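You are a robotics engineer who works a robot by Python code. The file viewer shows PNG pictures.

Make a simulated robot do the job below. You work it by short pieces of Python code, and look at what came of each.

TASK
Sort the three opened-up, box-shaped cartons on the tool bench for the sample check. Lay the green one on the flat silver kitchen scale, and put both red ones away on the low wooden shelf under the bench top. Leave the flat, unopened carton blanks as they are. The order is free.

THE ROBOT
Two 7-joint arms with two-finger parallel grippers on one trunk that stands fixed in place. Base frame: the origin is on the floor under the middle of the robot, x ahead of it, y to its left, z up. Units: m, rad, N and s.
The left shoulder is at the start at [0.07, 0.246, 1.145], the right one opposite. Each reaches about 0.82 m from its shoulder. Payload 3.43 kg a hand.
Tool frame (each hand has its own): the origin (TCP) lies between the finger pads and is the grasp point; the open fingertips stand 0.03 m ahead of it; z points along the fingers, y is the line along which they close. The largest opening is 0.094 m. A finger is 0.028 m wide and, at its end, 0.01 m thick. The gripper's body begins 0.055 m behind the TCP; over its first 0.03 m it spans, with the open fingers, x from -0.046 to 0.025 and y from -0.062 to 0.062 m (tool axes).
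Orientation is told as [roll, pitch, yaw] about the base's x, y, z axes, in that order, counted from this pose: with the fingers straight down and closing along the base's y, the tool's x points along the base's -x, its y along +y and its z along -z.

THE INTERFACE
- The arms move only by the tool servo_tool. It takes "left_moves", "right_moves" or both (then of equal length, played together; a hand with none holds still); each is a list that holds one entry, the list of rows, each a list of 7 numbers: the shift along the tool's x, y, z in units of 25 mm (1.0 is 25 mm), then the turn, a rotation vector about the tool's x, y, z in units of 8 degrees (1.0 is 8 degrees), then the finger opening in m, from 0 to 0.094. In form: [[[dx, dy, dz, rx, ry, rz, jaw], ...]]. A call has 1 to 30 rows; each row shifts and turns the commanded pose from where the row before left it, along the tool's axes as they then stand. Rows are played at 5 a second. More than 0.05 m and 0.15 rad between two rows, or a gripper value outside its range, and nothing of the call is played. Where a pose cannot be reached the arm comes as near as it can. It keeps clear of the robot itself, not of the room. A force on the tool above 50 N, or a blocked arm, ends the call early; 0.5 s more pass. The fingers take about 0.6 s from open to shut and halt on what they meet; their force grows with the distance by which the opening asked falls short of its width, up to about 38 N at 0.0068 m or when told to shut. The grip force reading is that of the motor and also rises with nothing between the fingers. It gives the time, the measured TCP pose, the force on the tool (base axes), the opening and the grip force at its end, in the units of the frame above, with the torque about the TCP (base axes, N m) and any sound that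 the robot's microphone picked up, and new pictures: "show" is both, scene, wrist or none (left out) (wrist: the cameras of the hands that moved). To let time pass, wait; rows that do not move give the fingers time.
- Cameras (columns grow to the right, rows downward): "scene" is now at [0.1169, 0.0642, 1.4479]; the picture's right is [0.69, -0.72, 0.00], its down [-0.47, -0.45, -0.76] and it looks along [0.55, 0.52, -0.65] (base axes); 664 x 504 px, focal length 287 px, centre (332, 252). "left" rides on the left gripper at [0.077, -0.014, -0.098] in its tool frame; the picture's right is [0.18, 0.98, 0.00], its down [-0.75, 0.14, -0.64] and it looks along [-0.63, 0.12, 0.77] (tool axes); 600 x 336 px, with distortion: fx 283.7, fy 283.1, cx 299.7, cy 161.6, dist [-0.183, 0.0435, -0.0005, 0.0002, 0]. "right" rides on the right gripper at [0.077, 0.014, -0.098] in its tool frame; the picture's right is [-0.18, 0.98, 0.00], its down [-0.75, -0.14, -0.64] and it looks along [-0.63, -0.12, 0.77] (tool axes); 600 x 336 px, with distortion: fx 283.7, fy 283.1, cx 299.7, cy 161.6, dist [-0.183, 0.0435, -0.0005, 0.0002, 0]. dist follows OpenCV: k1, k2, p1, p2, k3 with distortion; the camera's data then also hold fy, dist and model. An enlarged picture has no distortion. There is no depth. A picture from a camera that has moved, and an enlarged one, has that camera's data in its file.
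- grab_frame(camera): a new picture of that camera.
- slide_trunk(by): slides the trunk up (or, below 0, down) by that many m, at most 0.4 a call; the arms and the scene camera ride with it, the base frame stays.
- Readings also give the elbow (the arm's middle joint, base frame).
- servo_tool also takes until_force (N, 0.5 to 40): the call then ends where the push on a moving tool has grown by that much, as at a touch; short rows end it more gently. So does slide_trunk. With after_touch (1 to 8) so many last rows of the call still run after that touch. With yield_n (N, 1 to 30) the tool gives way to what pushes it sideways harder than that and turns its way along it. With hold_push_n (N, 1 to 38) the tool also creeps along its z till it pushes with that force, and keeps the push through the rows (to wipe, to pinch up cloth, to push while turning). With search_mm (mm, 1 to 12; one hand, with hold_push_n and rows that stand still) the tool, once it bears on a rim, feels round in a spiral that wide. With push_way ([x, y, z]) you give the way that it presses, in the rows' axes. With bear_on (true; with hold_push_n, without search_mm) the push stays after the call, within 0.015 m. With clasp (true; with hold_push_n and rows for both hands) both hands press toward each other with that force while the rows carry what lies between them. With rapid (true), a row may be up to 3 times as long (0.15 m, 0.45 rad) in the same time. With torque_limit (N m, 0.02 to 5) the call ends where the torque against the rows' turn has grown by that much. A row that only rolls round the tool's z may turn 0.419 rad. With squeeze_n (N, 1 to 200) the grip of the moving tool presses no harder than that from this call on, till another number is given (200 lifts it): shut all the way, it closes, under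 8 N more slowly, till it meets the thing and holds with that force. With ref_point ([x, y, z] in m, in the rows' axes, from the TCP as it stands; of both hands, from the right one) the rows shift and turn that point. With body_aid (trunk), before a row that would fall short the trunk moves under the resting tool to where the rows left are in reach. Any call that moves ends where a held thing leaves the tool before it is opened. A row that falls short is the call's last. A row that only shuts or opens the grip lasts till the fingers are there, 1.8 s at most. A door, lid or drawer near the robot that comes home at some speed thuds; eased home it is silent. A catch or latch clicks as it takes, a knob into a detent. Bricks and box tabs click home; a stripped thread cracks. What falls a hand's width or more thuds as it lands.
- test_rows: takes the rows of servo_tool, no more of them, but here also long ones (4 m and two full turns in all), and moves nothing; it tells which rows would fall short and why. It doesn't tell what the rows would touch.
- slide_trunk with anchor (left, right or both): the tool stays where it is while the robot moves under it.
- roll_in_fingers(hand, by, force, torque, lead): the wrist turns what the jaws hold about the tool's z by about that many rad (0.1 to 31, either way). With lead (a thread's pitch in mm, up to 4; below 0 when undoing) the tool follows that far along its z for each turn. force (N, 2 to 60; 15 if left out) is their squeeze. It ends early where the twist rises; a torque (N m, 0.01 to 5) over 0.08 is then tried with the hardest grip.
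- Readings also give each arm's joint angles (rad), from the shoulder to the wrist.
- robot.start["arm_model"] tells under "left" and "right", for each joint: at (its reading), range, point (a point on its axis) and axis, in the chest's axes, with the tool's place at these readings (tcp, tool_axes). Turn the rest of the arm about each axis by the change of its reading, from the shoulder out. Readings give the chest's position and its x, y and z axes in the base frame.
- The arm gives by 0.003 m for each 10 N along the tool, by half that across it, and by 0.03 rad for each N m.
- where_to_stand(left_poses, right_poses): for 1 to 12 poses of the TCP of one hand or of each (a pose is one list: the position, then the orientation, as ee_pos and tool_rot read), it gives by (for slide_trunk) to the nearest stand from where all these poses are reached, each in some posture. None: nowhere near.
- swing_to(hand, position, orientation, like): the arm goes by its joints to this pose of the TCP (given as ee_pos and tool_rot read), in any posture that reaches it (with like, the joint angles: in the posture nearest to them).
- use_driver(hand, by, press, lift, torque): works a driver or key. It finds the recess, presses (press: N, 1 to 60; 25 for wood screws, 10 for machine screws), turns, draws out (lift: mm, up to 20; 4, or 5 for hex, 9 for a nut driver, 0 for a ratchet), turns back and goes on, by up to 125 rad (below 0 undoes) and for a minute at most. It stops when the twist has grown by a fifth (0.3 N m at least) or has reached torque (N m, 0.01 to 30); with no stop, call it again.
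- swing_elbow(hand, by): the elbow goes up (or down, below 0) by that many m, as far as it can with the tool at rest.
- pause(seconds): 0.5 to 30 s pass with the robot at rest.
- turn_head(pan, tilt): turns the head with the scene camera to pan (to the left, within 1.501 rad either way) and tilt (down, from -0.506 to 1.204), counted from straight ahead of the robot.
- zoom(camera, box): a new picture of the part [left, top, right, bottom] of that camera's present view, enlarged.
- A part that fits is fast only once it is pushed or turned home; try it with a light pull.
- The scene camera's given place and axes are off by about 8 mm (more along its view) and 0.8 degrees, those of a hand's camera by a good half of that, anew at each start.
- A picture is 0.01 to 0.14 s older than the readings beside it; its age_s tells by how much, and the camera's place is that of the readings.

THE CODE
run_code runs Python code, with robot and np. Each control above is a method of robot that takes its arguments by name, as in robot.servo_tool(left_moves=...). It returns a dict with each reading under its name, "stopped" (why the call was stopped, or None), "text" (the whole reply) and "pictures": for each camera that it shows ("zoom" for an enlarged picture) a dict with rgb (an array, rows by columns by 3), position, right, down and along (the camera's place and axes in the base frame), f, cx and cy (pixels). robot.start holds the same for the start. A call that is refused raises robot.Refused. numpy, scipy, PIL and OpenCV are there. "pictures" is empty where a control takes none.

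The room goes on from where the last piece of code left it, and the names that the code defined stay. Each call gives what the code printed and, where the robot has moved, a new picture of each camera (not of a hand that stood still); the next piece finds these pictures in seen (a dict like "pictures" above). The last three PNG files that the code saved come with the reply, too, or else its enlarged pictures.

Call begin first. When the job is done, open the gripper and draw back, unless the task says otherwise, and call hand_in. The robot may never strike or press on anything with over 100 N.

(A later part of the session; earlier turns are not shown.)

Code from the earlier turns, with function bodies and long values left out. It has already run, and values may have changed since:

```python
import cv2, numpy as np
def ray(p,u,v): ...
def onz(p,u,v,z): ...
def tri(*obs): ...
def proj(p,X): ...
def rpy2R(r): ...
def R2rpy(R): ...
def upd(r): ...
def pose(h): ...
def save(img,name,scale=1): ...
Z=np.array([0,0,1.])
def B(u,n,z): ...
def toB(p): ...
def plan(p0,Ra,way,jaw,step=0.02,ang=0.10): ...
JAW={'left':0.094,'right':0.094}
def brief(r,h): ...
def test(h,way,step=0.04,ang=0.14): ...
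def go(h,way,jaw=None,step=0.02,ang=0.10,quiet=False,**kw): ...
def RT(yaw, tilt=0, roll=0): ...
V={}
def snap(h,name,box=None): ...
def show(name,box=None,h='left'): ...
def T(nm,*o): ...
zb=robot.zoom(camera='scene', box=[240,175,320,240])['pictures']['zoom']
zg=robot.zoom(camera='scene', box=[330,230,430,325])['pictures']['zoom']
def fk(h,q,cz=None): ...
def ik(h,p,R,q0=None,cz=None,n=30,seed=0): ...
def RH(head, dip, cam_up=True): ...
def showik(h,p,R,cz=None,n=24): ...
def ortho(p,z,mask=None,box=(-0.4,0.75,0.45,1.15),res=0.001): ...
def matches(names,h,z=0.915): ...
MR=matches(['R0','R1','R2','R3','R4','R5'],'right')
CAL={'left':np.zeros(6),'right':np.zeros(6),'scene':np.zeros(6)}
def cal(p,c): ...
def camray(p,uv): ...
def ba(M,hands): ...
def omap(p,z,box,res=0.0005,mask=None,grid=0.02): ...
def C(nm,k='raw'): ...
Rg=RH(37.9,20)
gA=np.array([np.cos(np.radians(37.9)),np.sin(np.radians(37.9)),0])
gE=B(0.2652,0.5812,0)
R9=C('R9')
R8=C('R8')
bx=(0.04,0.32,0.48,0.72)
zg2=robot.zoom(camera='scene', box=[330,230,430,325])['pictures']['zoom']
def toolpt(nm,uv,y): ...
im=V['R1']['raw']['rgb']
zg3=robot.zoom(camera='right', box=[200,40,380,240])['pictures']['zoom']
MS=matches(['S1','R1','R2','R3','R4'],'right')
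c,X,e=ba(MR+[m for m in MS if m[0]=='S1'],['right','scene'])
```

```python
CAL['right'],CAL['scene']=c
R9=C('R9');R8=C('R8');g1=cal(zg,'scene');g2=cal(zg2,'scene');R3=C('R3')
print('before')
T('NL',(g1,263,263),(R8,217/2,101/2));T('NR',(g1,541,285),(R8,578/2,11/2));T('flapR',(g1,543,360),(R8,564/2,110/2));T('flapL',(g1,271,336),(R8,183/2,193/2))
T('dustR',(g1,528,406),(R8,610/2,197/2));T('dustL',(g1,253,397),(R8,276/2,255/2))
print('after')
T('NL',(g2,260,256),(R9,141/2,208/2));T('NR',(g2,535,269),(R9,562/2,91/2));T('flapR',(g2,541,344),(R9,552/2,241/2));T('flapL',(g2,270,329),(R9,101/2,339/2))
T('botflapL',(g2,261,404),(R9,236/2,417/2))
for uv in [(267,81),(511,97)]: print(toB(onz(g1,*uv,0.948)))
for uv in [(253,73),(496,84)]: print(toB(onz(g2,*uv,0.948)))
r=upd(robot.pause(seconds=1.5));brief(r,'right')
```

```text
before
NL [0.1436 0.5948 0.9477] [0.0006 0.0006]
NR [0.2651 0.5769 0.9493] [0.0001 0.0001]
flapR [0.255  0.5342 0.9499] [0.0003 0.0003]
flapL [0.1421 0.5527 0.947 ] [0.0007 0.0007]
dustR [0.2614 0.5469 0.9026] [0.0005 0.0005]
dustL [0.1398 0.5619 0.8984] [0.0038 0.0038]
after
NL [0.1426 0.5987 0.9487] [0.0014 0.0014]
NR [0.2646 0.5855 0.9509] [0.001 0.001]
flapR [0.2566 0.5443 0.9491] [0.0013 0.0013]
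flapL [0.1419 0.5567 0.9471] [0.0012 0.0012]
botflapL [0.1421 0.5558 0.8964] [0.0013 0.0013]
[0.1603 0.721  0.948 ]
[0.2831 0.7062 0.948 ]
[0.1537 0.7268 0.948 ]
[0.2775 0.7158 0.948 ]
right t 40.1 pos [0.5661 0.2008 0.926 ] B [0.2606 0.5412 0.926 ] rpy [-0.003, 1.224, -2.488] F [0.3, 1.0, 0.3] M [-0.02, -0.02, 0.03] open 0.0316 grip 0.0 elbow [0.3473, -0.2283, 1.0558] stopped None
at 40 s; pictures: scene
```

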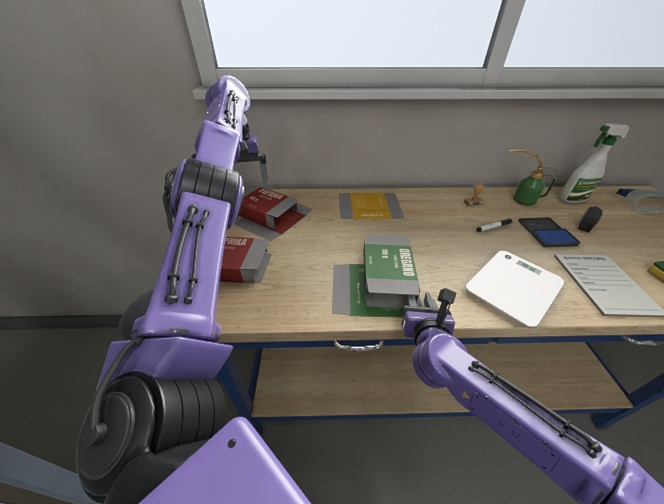

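```python
def gtrack(nm):
    z=robot.zoom(camera='scene', box=[330,230,430,325])['pictures']['zoom'];V[nm]={'raw':z,'hand':'scene'};return z
def shift(a,b,box):
    x0,y0,x1,y1=box;A=cv2.cvtColor(a['rgb'],cv2.COLOR_RGB2GRAY).astype(np.float32);Bm=cv2.cvtColor(b['rgb'],cv2.COLOR_RGB2GRAY).astype(np.float32)
    m=cv2.matchTemplate(Bm,A[y0:y1,x0:x1],cv2.TM_CCOEFF_NORMED);_,v,_,l=cv2.minMaxLoc(m);return l[0]-x0,l[1]-y0,round(v,2)
a=gtrack('g3')
p,_=pose('right')
go('right',[(p+Z*0.0015,Rg),(p+Z*0.0015+gA*0.006,Rg)],step=0.002,until_force=3)
b=gtrack('g4')
print(shift(a,b,(430,90,520,250)),shift(a,b,(265,130,310,200)),shift(a,b,(190,270,240,400)))
zg4=robot.zoom(camera='right', box=[200,40,380,240])['pictures']['zoom']
save(np.vstack([zg3['rgb'],zg4['rgb']]),'b.png',1.5)
save(np.hstack([a['rgb'],b['rgb']]),'c.png')
```

```text
right t 41.4 pos [0.5714 0.2049 0.927 ] B [0.2615 0.5478 0.927 ] rpy [-0.002, 1.224, -2.476] F [1.1, -0.8, 1.2] M [0.03, -0.01, 0.03] open 0.0316 grip 0.2 elbow [0.3477, -0.2275, 1.0562] stopped None
    ["right joints allow a turn about the tool's z of: [2.269, -2.269]"]
(0, 0, 0.98) (0, 0, 0.95) (0, 0, 0.99)
at 41 s; pictures: scene, right, b.png, c.png
```

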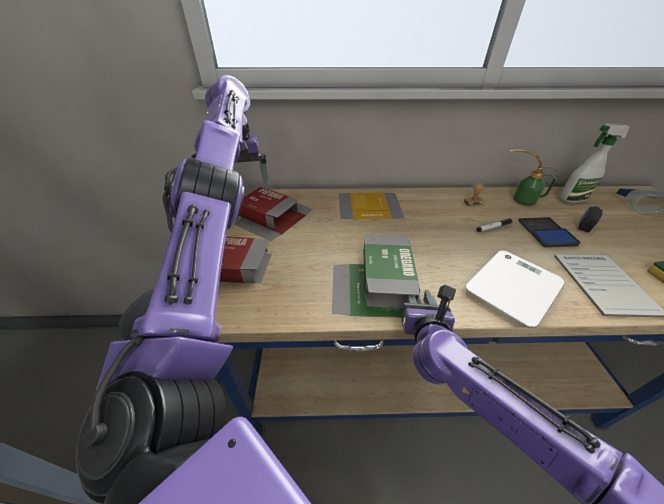

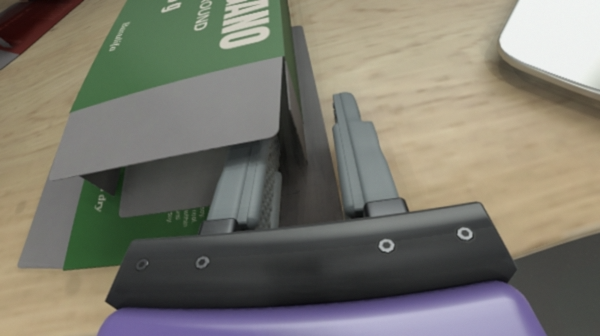

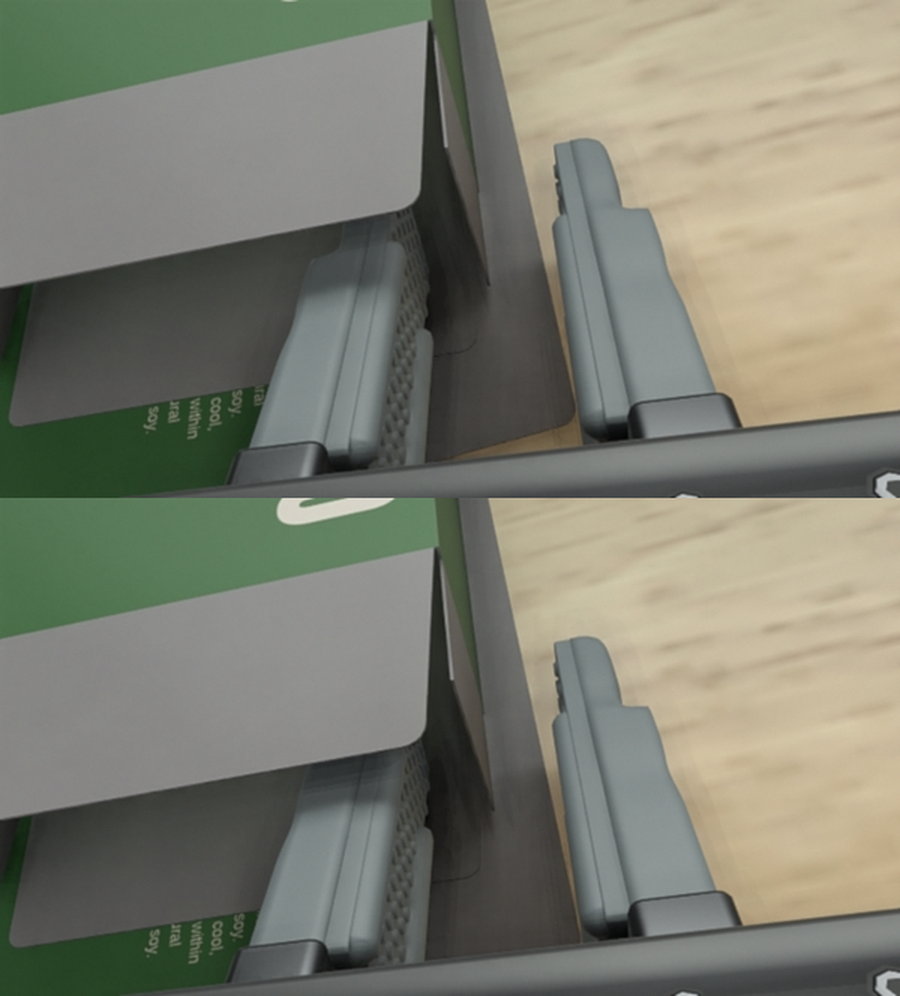

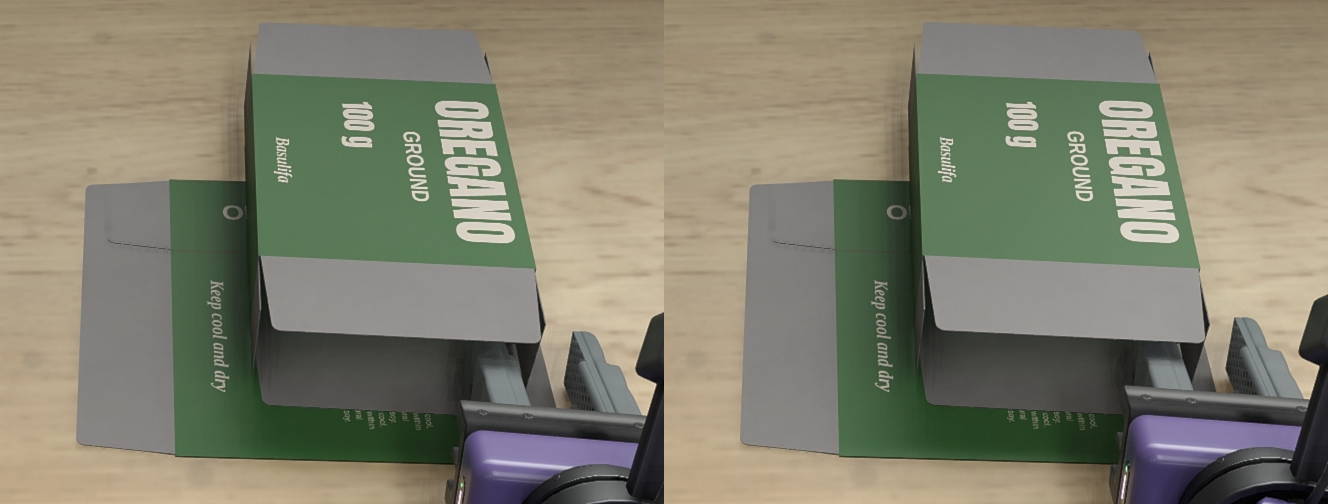

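```python
def hv(d): return np.array([np.cos(np.radians(d)),np.sin(np.radians(d)),0])
gE=B(0.2646,0.588,0);gA=hv(39.9);Rg=RH(39.9,20)
for s in (0.032,0.025,0.019):
    a=gtrack('g3')
    go('right',[(gE-s*gA+Z*0.926,Rg)],step=0.002,ang=0.01,until_force=3)
    b=gtrack('g4');sh=shift(a,b,(430,90,520,250));print(s,sh)
    if abs(sh[0])+abs(sh[1])>2: break
zg4=robot.zoom(camera='right', box=[200,40,380,240])['pictures']['zoom']
save(zg4['rgb'],'b.png',1.5)
save(b['rgb'],'c.png')
```

```text
right t 42.8 pos [0.5759 0.2108 0.9252] B [0.2605 0.5552 0.9252] rpy [-0.001, 1.22, -2.451] F [0.0, 0.5, 0.8] M [0.01, 0.01, -0.03] open 0.0316 grip 0.1 elbow [0.3477, -0.216, 1.0571] stopped None
    ["right joints allow a turn about the tool's z of: [2.094, -2.269]"]
0.032 (0, 0, 1.0)
right t 44.1 pos [0.5847 0.2159 0.9267] B [0.2632 0.565  0.9267] rpy [0.0, 1.221, -2.442] F [-0.7, -0.4, 0.5] M [-0.04, 0.01, 0.02] open 0.0316 grip 0.0 elbow [0.3486, -0.2139, 1.062] stopped None
    ["right joints allow a turn about the tool's z of: [2.094, -2.269]"]
0.025 (0, 0, 1.0)
right t 45.0 pos [0.5868 0.2173 0.9268] B [0.2637 0.5675 0.9268] rpy [-0.002, 1.221, -2.444] F [-0.2, 0.6, 0.2] M [-0.01, -0.02, -0.03] open 0.0316 grip 0.1 elbow [0.3457, -0.2087, 1.0591] stopped None
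    ["right joints allow a turn about the tool's z of: [2.094, -2.094]"]
0.019 (0, 0, 1.0)
at 45 s; pictures: scene, right, b.png, c.png
```

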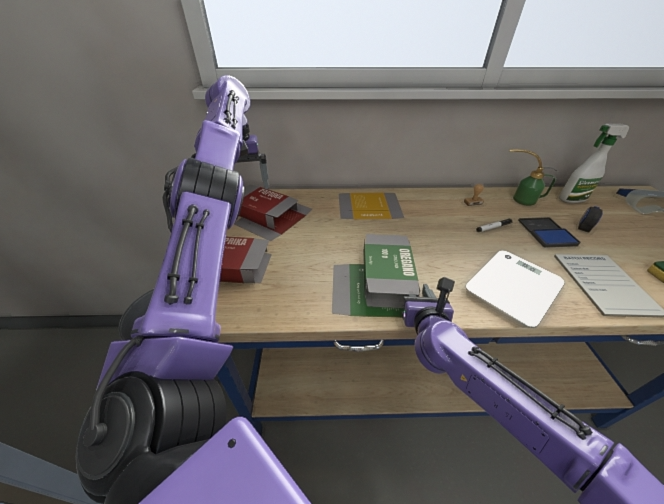

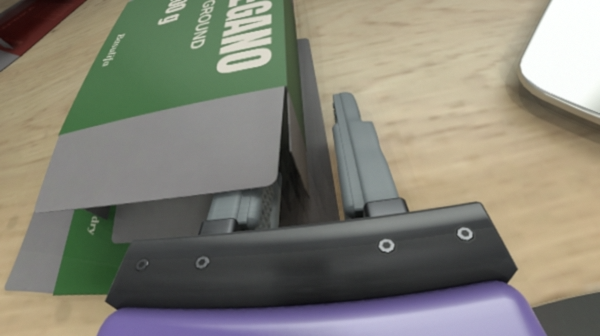

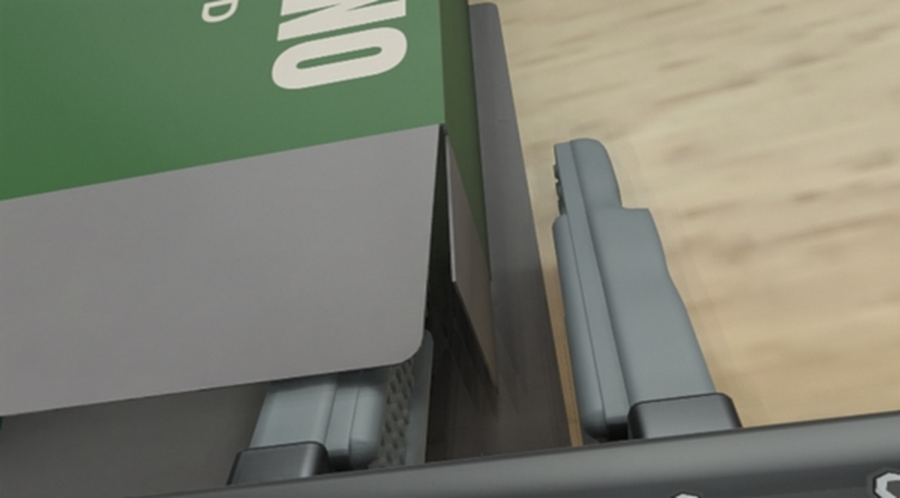

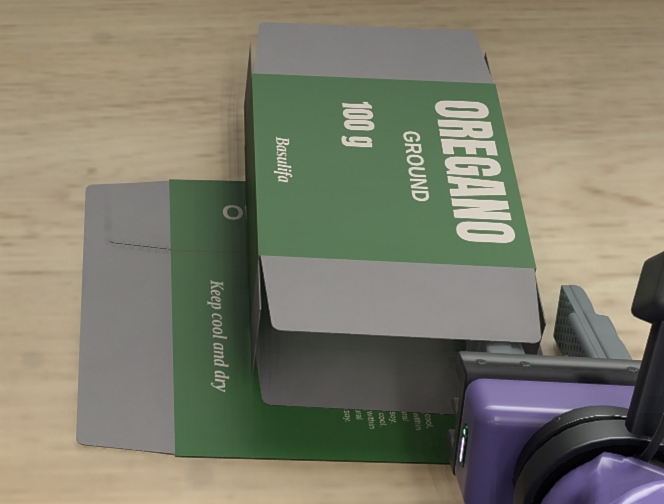

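```python
def jaws(h,vals,**kw):
    r=upd(robot.servo_tool(**{h+'_moves':[[[0,0,0,0,0,0,float(v)] for v in vals]]},**kw));JAW[h]=float(vals[-1]);brief(r,h);return r
a=gtrack('g3')
jaws('right',[0.026,0.02,0.015,0.011,0.007,0.003,0,0,0],squeeze_n=15)
b=gtrack('g4');print(shift(a,b,(430,90,520,250)),shift(a,b,(265,130,310,200)),shift(a,b,(190,270,240,400)))
zg4=robot.zoom(camera='right', box=[200,40,380,240])['pictures']['zoom']
save(zg4['rgb'],'b.png',1.5)
save(b['rgb'],'c.png')
```

```text
right t 47.6 pos [0.5884 0.217  0.9266] B [0.265  0.5684 0.9266] rpy [0.001, 1.219, -2.442] F [0.7, -0.6, 0.5] M [0.05, -0.06, 0.04] open 0.0043 grip 15.3 elbow [0.3437, -0.2079, 1.0613] stopped None
    ["right joints allow a turn about the tool's z of: [2.094, -2.094]"]
(3, -1, 0.95) (3, 0, 0.93) (0, 0, 0.99)
at 48 s; pictures: scene, right, b.png, c.png
```

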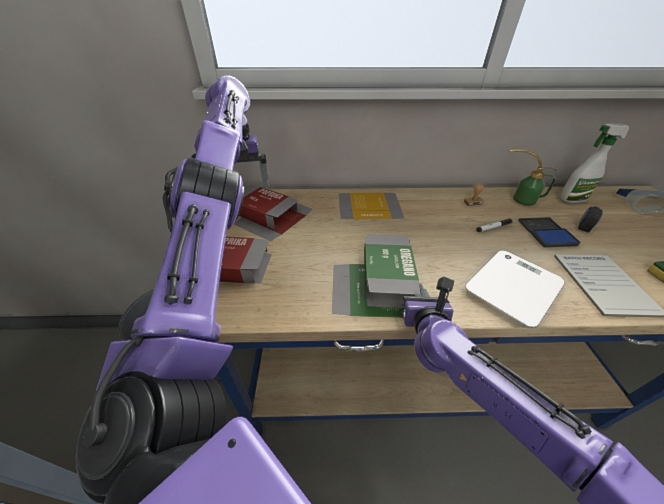

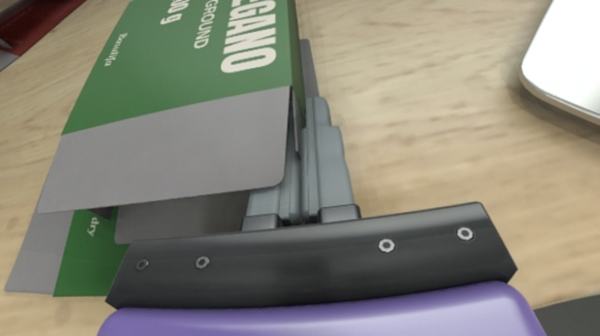

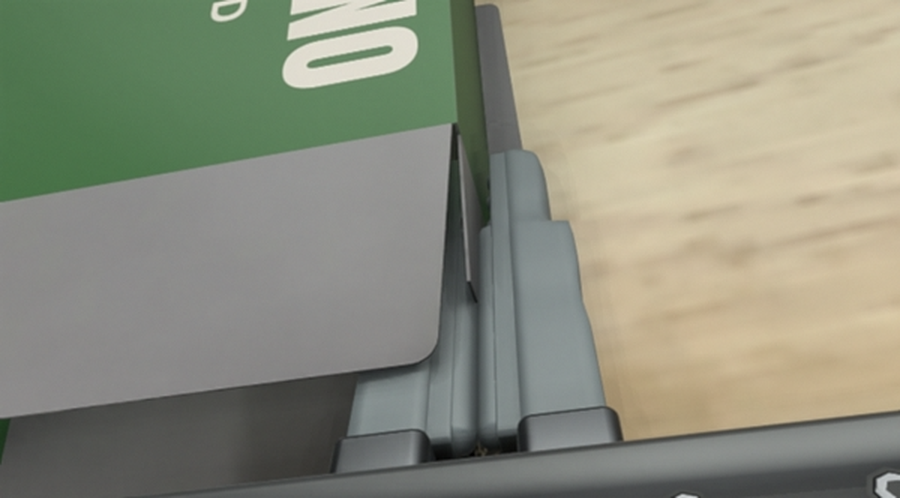

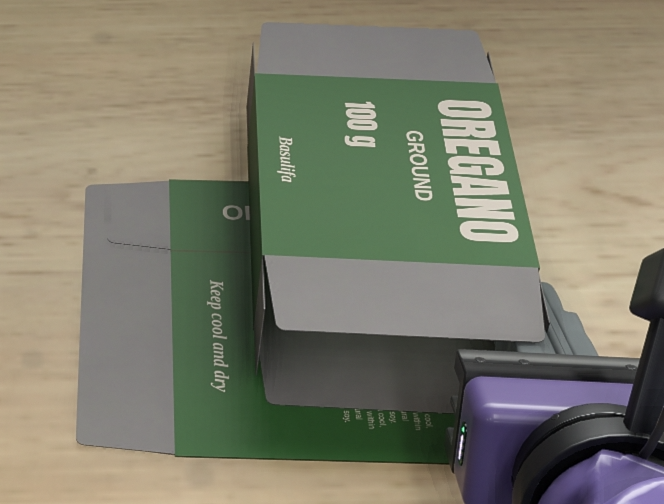

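```python
snap('right','Rgrip');pG,RG=pose('right')
a=gtrack('g3')
go('right',[(pG+Z*0.02,RG)],step=0.004)
b=gtrack('g4');print(shift(a,b,(430,90,520,250)),shift(a,b,(265,130,310,200)),shift(a,b,(190,270,240,400)))
save(b['rgb'],'c.png')
```

```text
right t 49.0 pos [0.5872 0.2172 0.9459] B [0.264  0.5677 0.9459] rpy [0.003, 1.218, -2.44] F [0.6, 0.2, 0.3] M [-0.05, 0.01, 0.02] open 0.0043 grip 15.7 elbow [0.3487, -0.2095, 1.0733] stopped None
    ["right joints allow a turn about the tool's z of: [2.094, -2.094]"]
(7, -29, 0.97) (4, -29, 0.97) (0, 0, 1.0)
at 49 s; pictures: scene, right, c.png
```

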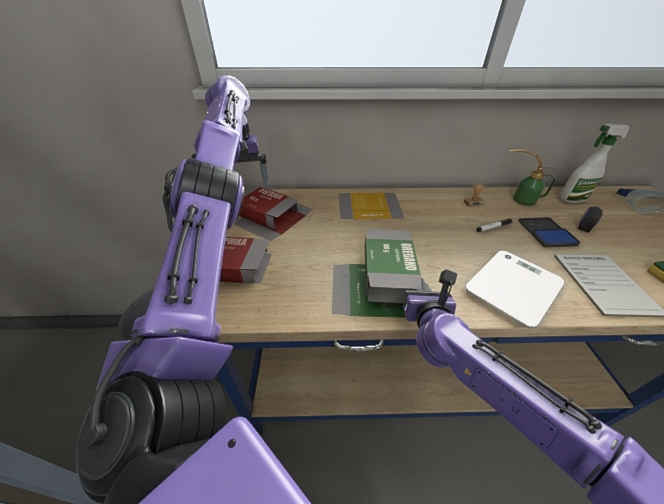

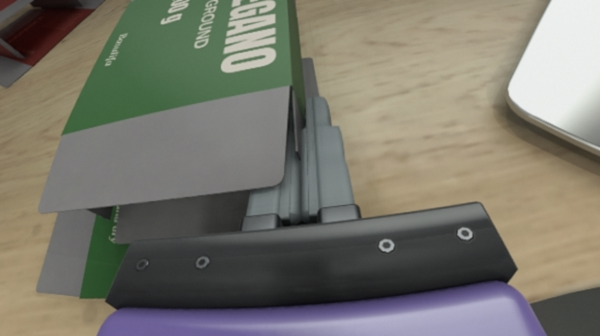

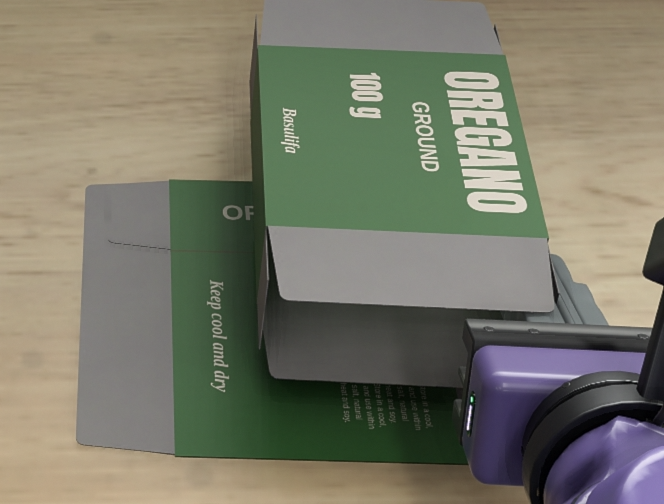

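```python
S1=C('S1');R1=C('R1');R2=C('R2');R3=C('R3')
T('button',(R1,1003/2,90/2),(R2,483,73),(R3,585,96))
sa=hv(-3.6);sl=hv(86.4);sc=B(0.524,0.605,0)
pS=sc-0.022*sa-0.003*sl-0.085*sa-0.061*sl;RS=RH(-3.6,20);print(toB(pS))
w=[(pG+Z*0.075,RG),(pS+Z*1.0,RS),(pS+Z*0.965,RS)]
rr=test('right',w)
if 'every row' in rr['text']:
    go('right',w,step=0.012,ang=0.05)
zz=robot.zoom(camera='scene', box=[440,220,600,345])['pictures']['zoom']
```

```text
button [0.5545 0.7037 0.9154] [0.0004 0.0015 0.0015]
[0.4856 0.4864 0.    ]
9 every row is in reach
right t 55.0 pos [0.6862 0.0038 0.9653] B [0.4846 0.4859 0.9653] rpy [-0.023, 1.218, 3.054] F [0.0, 0.2, 0.1] M [0.0, 0.01, -0.02] open 0.0043 grip 16.1 elbow [0.357, -0.2772, 1.1111] stopped None
    ["right joints allow a turn about the tool's z of: [2.443, -3.84]"]
at 55 s; pictures: scene, right, 097_zoom.png
```

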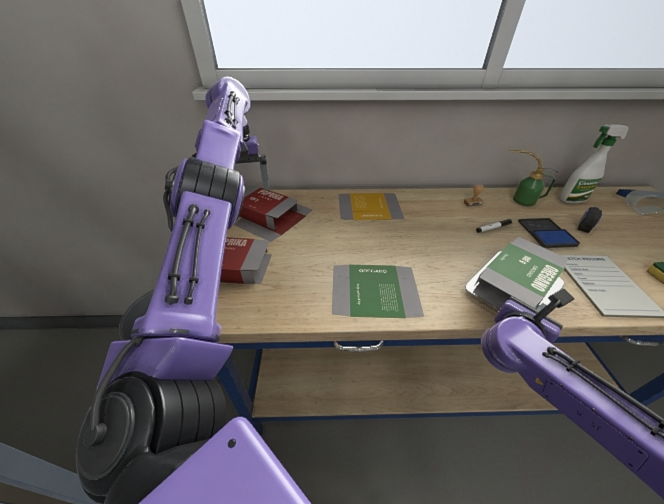

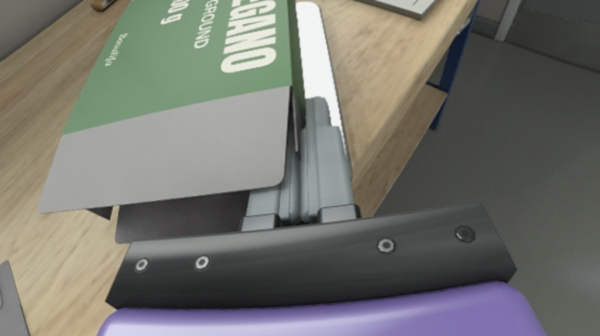

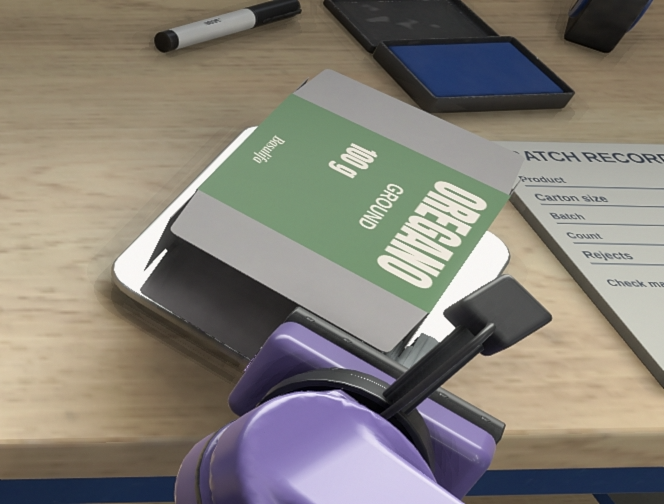

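```python
r=go('right',[(pS+Z*0.941,RS)],step=0.0015,until_force=2)
r=upd(robot.pause(seconds=0.8));brief(r,'right')
zz=robot.zoom(camera='scene', box=[440,220,600,345])['pictures']['zoom']
```

```text
right t 59.0 pos [0.6879 0.0039 0.9432] B [0.4857 0.4871 0.9432] rpy [-0.005, 1.231, 3.071] F [1.0, 0.4, 0.1] M [0.05, -0.12, -0.02] open 0.0043 grip 16.0 elbow [0.3568, -0.2693, 1.0978] stopped stopped in row 17 (right hand): the force on the tool changed by as much as was asked; the commanded pose now lies on the row's line, as far along as the tool got
    ["right joints allow a turn about the tool's z of: [2.443, -3.84]", "stopped in row 17 (right hand): the force on the tool changed by as much as was asked; the commanded pose now lies on the row's line, as far along as the tool got"]
right t 59.8 pos [0.6874 0.0036 0.9434] B [0.4856 0.4866 0.9434] rpy [0.008, 1.232, 3.083] F [0.4, 0.5, 0.3] M [0.08, -0.16, -0.05] open 0.0044 grip 16.3 elbow [0.3568, -0.2693, 1.0978] stopped None
at 60 s; pictures: scene, right, 101_zoom.png
```

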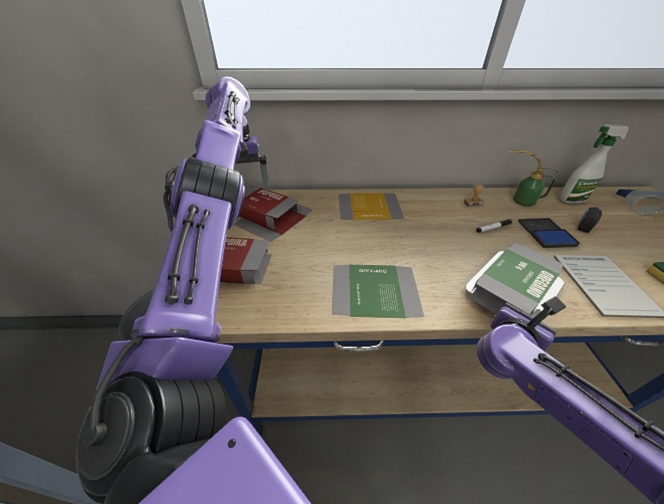

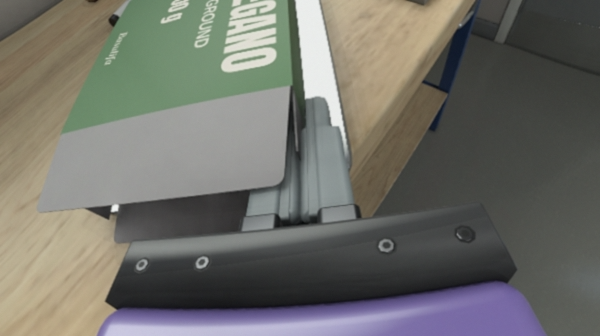

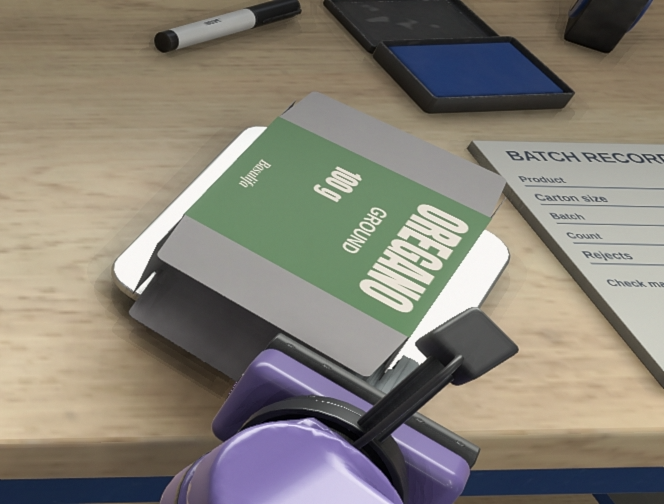

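```python
def sz(box): return robot.zoom(camera='scene', box=box)['pictures']['zoom']
bxS=[440,220,600,345]
a=sz(bxS)
jaws('right',[0.008,0.012,0.017,0.023,0.03,0.03])
b=sz(bxS);print(shift(a,b,(310,160,400,260)))
p,R=pose('right')
go('right',[(p-sa*0.015+Z*0.001,RS)],step=0.003)
c_=sz(bxS);print(shift(b,c_,(310,160,400,260)))
save(c_['rgb'],'c.png')
```

```text
right t 61.1 pos [0.6875 0.0043 0.9412] B [0.4852 0.4871 0.9412] rpy [0.016, 1.225, 3.088] F [-0.2, -0.7, 0.1] M [0.02, -0.04, 0.0] open 0.0295 grip 0.1 elbow [0.3562, -0.2686, 1.0984] stopped None
    ["right joints allow a turn about the tool's z of: [2.443, -3.84]"]
(-1, 0, 0.98)
right t 62.9 pos [0.6729 0.005  0.9453] B [0.4743 0.4773 0.9453] rpy [-0.002, 1.218, 3.083] F [-0.7, -0.8, 0.1] M [0.02, 0.0, 0.04] open 0.0295 grip 0.0 elbow [0.356, -0.278, 1.1037] stopped None
    ["right joints allow a turn about the tool's z of: [2.443, -3.665]"]
   pos err [ 0.0004 -0.0002  0.0031]
(0, 0, 1.0)
at 63 s; pictures: scene, right, c.png
```

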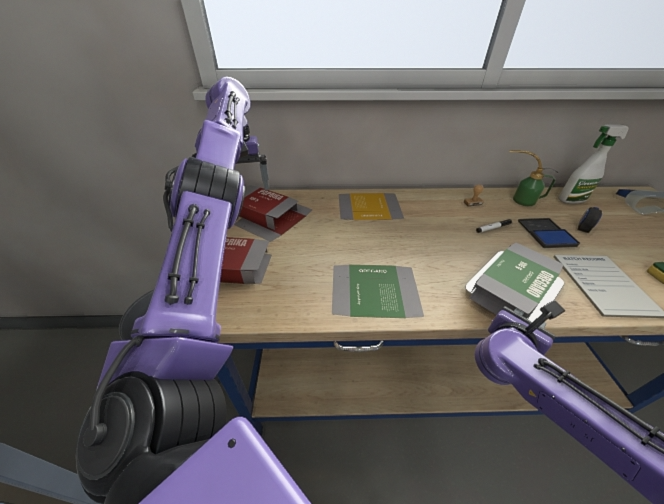

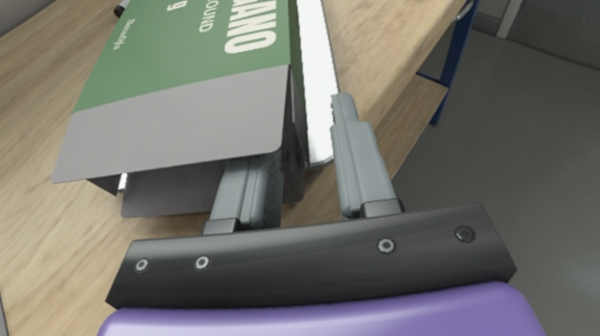

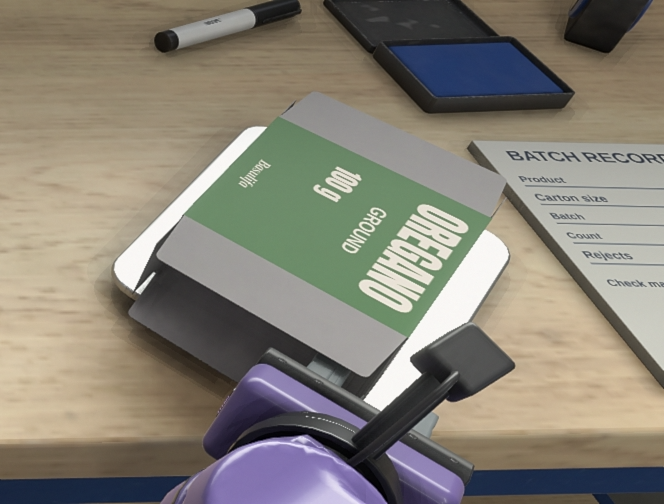

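```python
p,R=pose('right')
go('right',[(p-sa*0.02+Z*0.002,RS),(p-sa*0.075+Z*0.008,RS)],step=0.006)
d=sz(bxS);print(shift(c_,d,(310,160,400,260)))
w=[(p-sa*0.08+Z*0.08,RS),(B(0.50,0.45,1.10),RH(45,20))]
rr=test('right',w)
if 'every row' in rr['text']: go('right',w,step=0.025,jaw=0.094)
show('R10',h='right')
d=sz(bxS);save(d['rgb'],'c.png')
```

```text
right t 66.3 pos [0.5981 0.0081 0.9522] B [0.419  0.4269 0.9522] rpy [0.0, 1.22, 3.078] F [0.2, 0.3, 0.0] M [0.02, -0.01, 0.01] open 0.0295 grip 0.0 elbow [0.3565, -0.2954, 1.123] stopped None
    ["right joints allow a turn about the tool's z of: [2.443, -3.491]"]
(0, 0, 1.0)
9 every row is in reach
right t 69.5 pos [ 0.6705 -0.0317  1.1016] B [0.4984 0.4496 1.1016] rpy [0.023, 1.226, -2.332] F [-0.5, -0.3, 0.8] M [0.01, -0.01, 0.0] open 0.094 grip 0.0 elbow [0.3139, -0.4022, 1.188] stopped None
    ["right joints allow a turn about the tool's z of: [3.316, -6.283]"]
at 69 s; pictures: scene, right, R10.png, c.png
```

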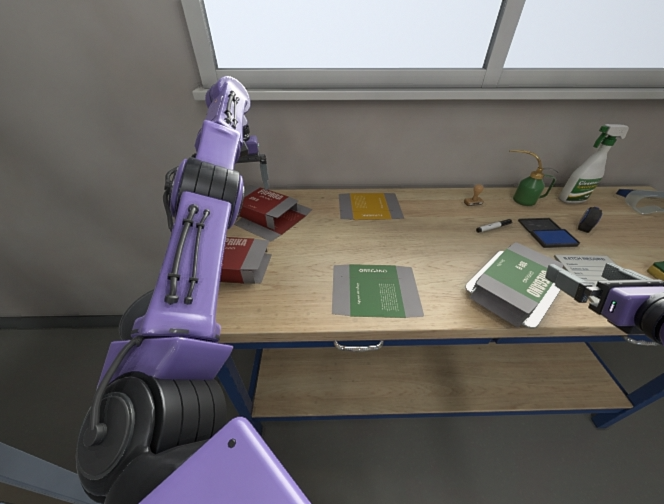

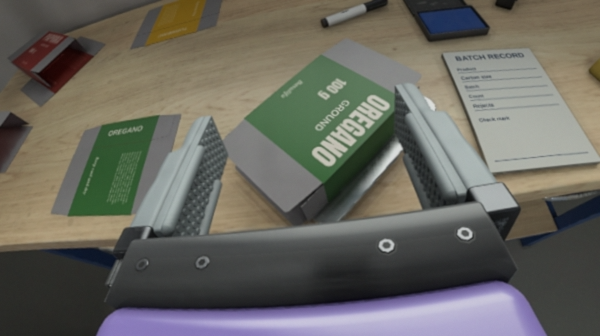

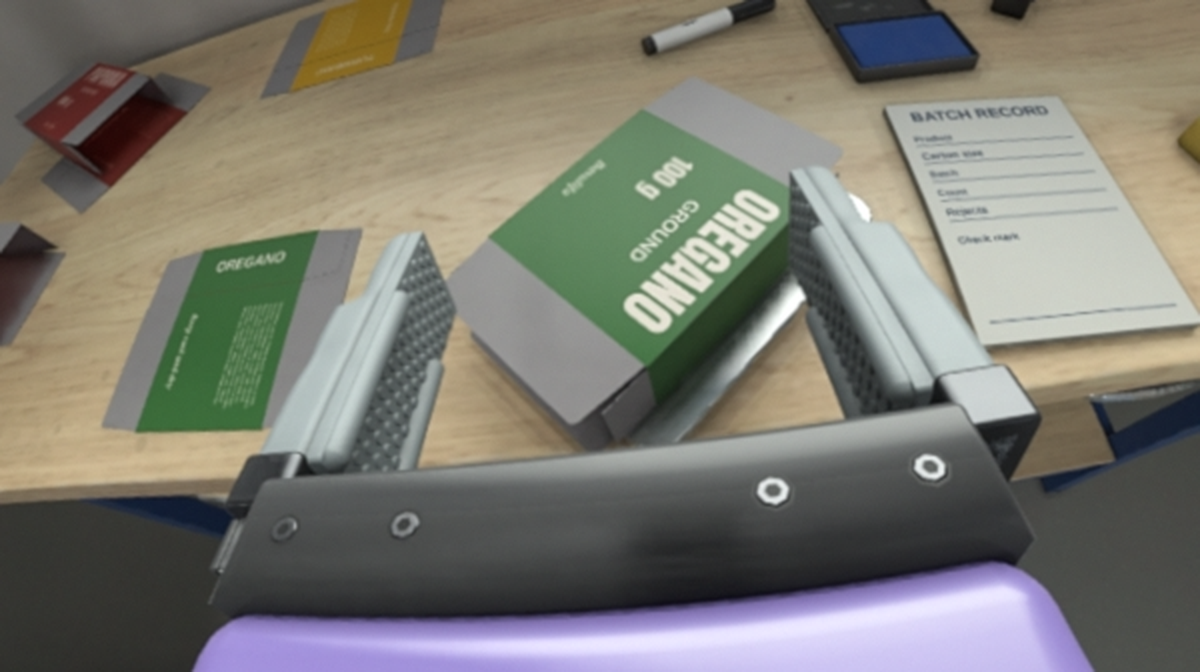

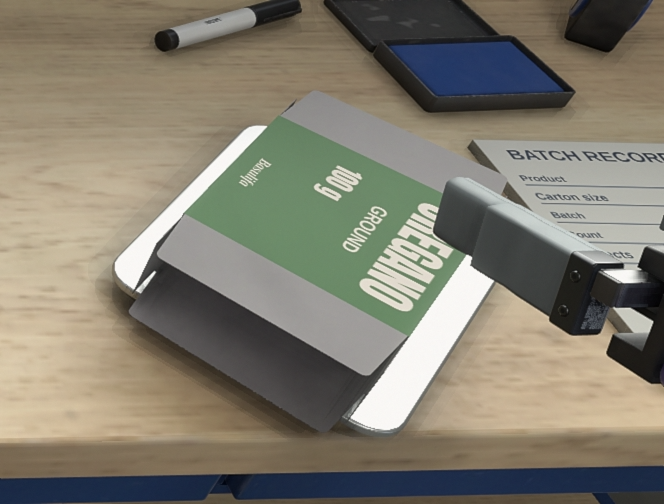

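```python
ML=matches(['L0','L1','L2','L3','S1','R1','R4'],'left')
ML=[m for m in ML if m[0][0]=='L']
MS1=[m for m in MS if m[0]=='S1']
c3,X,e=ba(MR+MS1+ML,['right','scene','left']);print(c3)
print(np.histogram(X[-len(ML):,2],bins=np.arange(0.88,0.97,0.004))[0])
CAL['left']=c3[2]
bx=(-0.40,-0.04,0.60,0.86)
save(np.hstack([omap(C('L1'),0.948,bx,0.0006),omap(C('L2'),0.948,bx,0.0006)]),'a.png')
bx=(-0.36,0.0,0.82,1.14)
save(np.hstack([omap(C('L3'),0.948,bx,0.0006),omap(cal(zb,'scene'),0.948,bx,0.0006)]),'b.png')
save(np.hstack([omap(C('L3'),0.897,bx,0.0006),omap(cal(zb,'scene'),0.897,bx,0.0006)]),'c.png')
```

```text
L0 L1 115; L0 L2 78; L0 L3 13; L0 S1 39; L0 R1 29; L0 R4 30; L1 L2 75; L1 L3 8; L1 S1 27; L1 R1 21; L1 R4 37; L2 L3 44; L2 S1 14; L2 R1 9; L2 R4 8; L3 S1 14; L3 R1 3; L3 R4 10; S1 R1 80; S1 R4 84; R1 R4 164; 
med before 0.001867736043865872 after 0.00046070371294425666
[[-0.0012 -0.002   0.0019 -0.0046 -0.0002 -0.0064]
 [ 0.0084 -0.0012 -0.0096 -0.0117  0.0007 -0.0047]
 [-0.0016 -0.007   0.0043 -0.0022  0.0014 -0.0167]]
[  3   4  17 210  68   6   5   5   0   0   1   0   0   1   0  12  96 143
   1   0   0   1]
at 69 s; pictures: a.png, b.png, c.png
```

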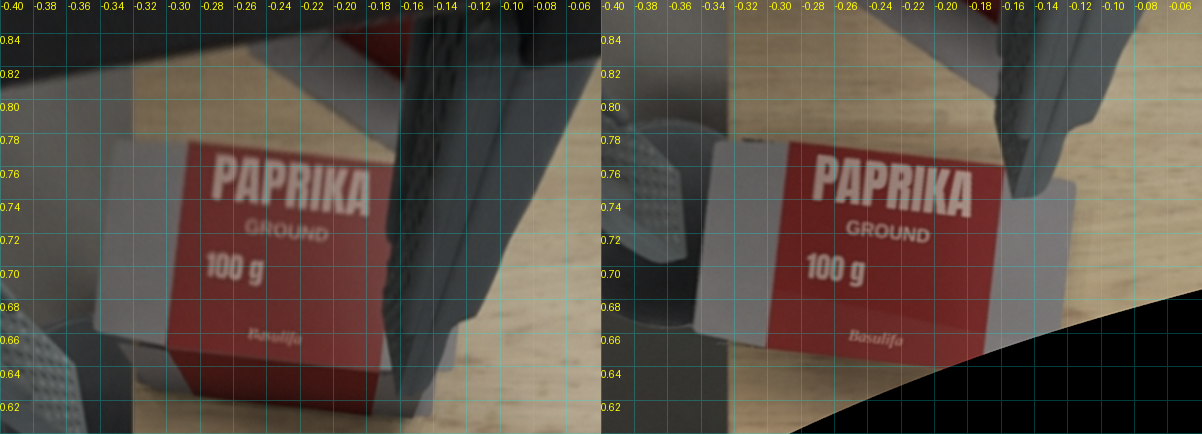

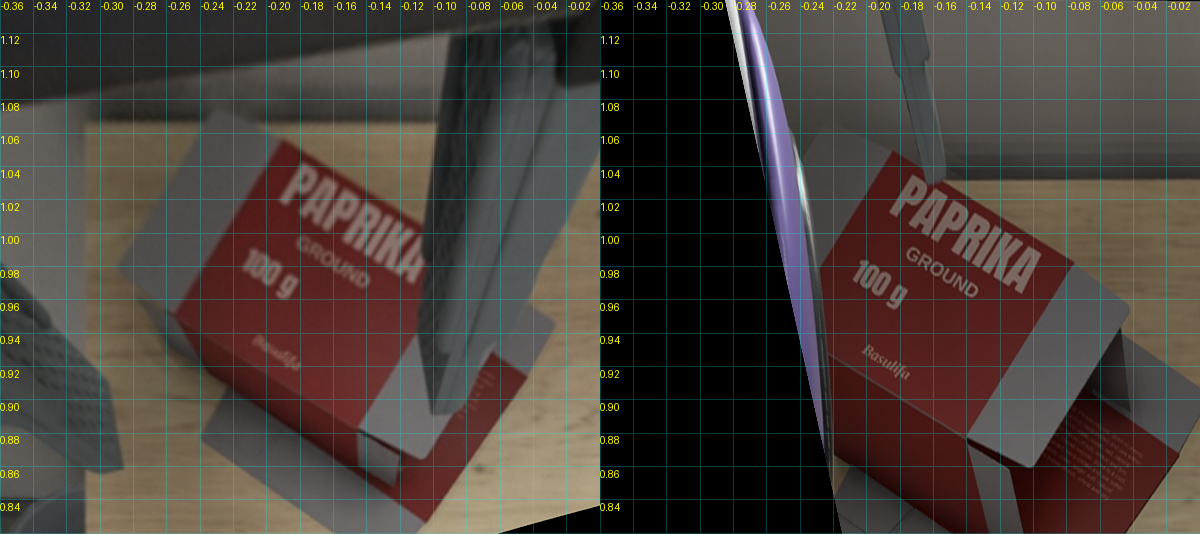

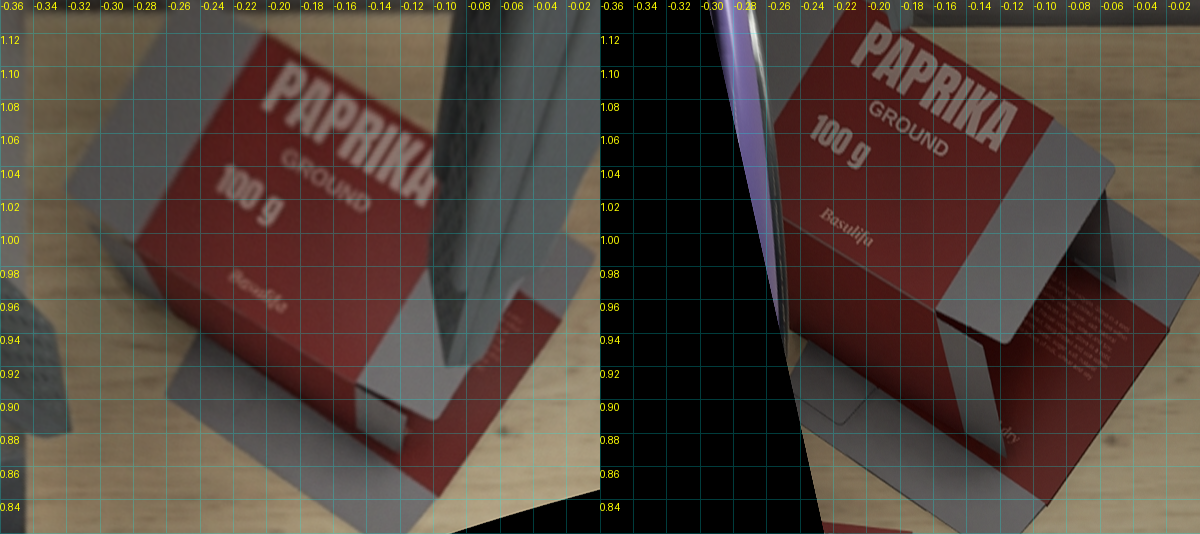

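```python
w=[(B(0.42,0.36,1.05),RH(55,10)),(B(0.30,0.33,0.80),RH(62,5))]
rr=test('right',w)
if 'every row' in rr['text']: go('right',w,step=0.03)
show('R11',h='right');snap('scene','S2')
zsh=sz([190,320,420,470]);save(zsh['rgb'],'c.png')
```

```text
11 every row is in reach
right t 72.9 pos [0.4451 0.0237 0.7994] B [0.2994 0.3302 0.7994] rpy [-0.084, 1.485, -2.151] F [0.3, -0.4, 0.4] M [0.0, 0.03, -0.02] open 0.094 grip 0.1 elbow [0.1697, -0.4045, 0.9196] stopped None
    ["right joints allow a turn about the tool's z of: [3.316, -4.712]"]
at 73 s; pictures: scene, right, R11.png, c.png
```

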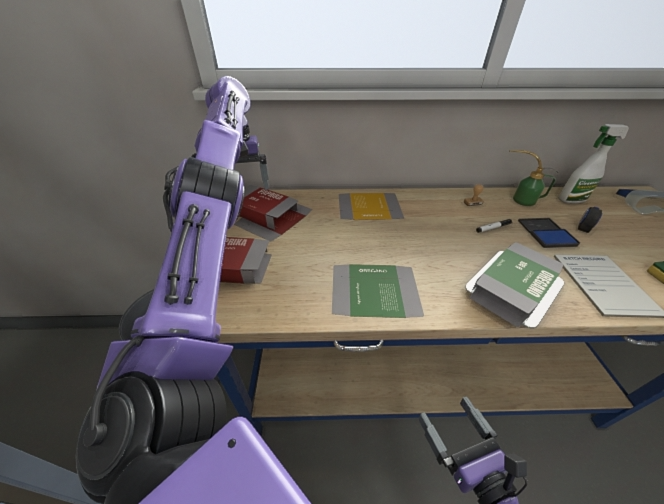

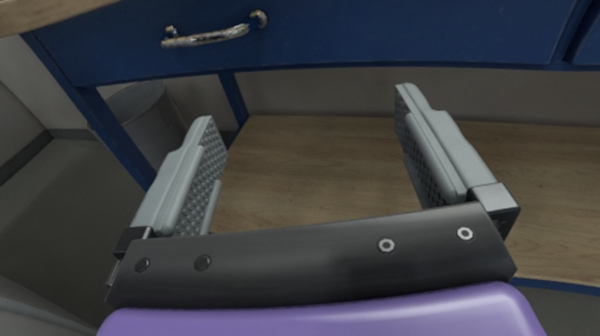

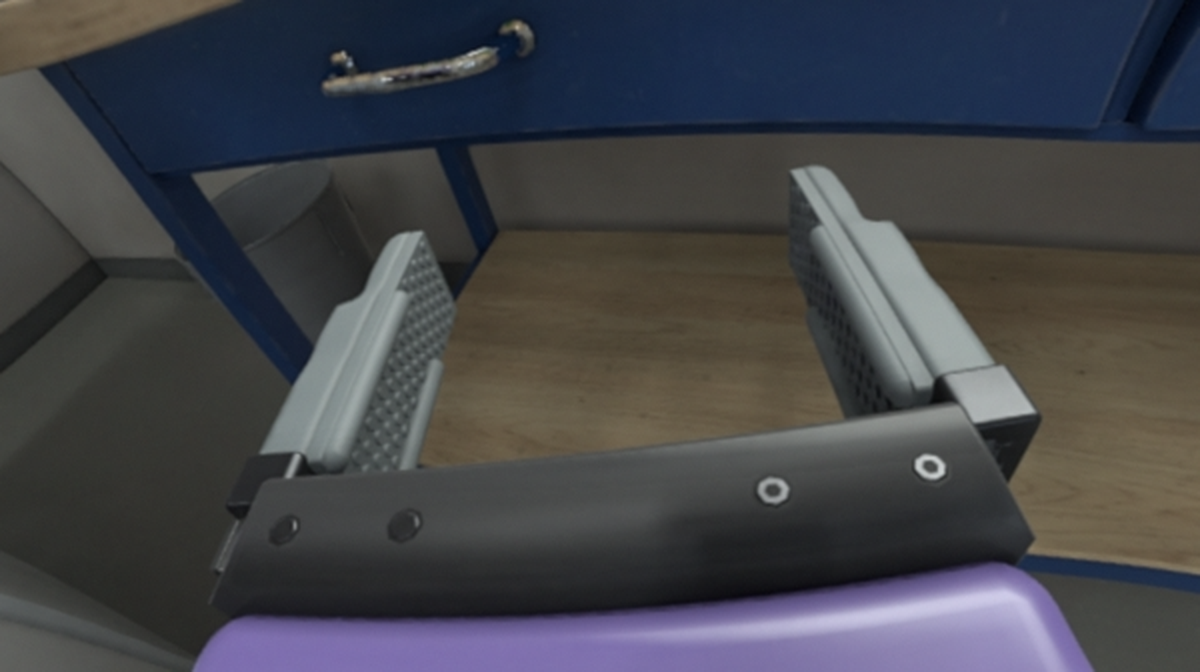

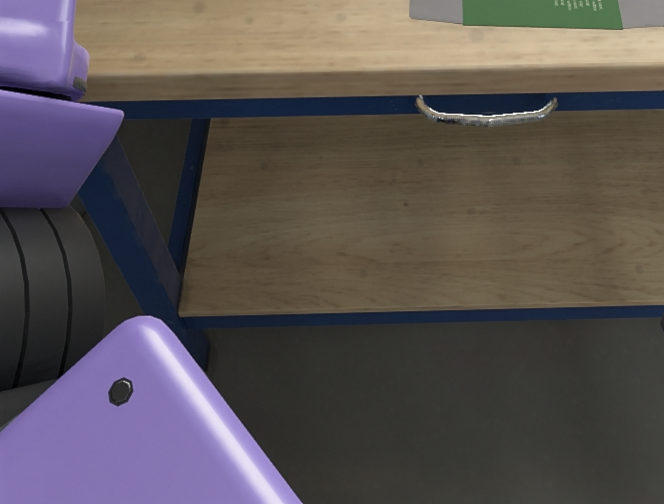

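```python
w=[(B(0.20,0.30,0.62),RH(72,5))]
rr=test('right',w)
if 'every row' in rr['text']: go('right',w,step=0.03)
show('R12',h='right')
```

```text
6 every row is in reach
right t 74.9 pos [0.3519 0.0725 0.6205] B [0.1988 0.2993 0.6205] rpy [0.045, 1.486, -1.841] F [0.9, 0.5, 0.5] M [0.0, 0.02, 0.03] open 0.094 grip 0.1 elbow [0.1558, -0.3033, 0.8738] stopped None
    ["right joints allow a turn about the tool's z of: [2.793, -4.014]"]
at 75 s; pictures: scene, right, R12.png
```

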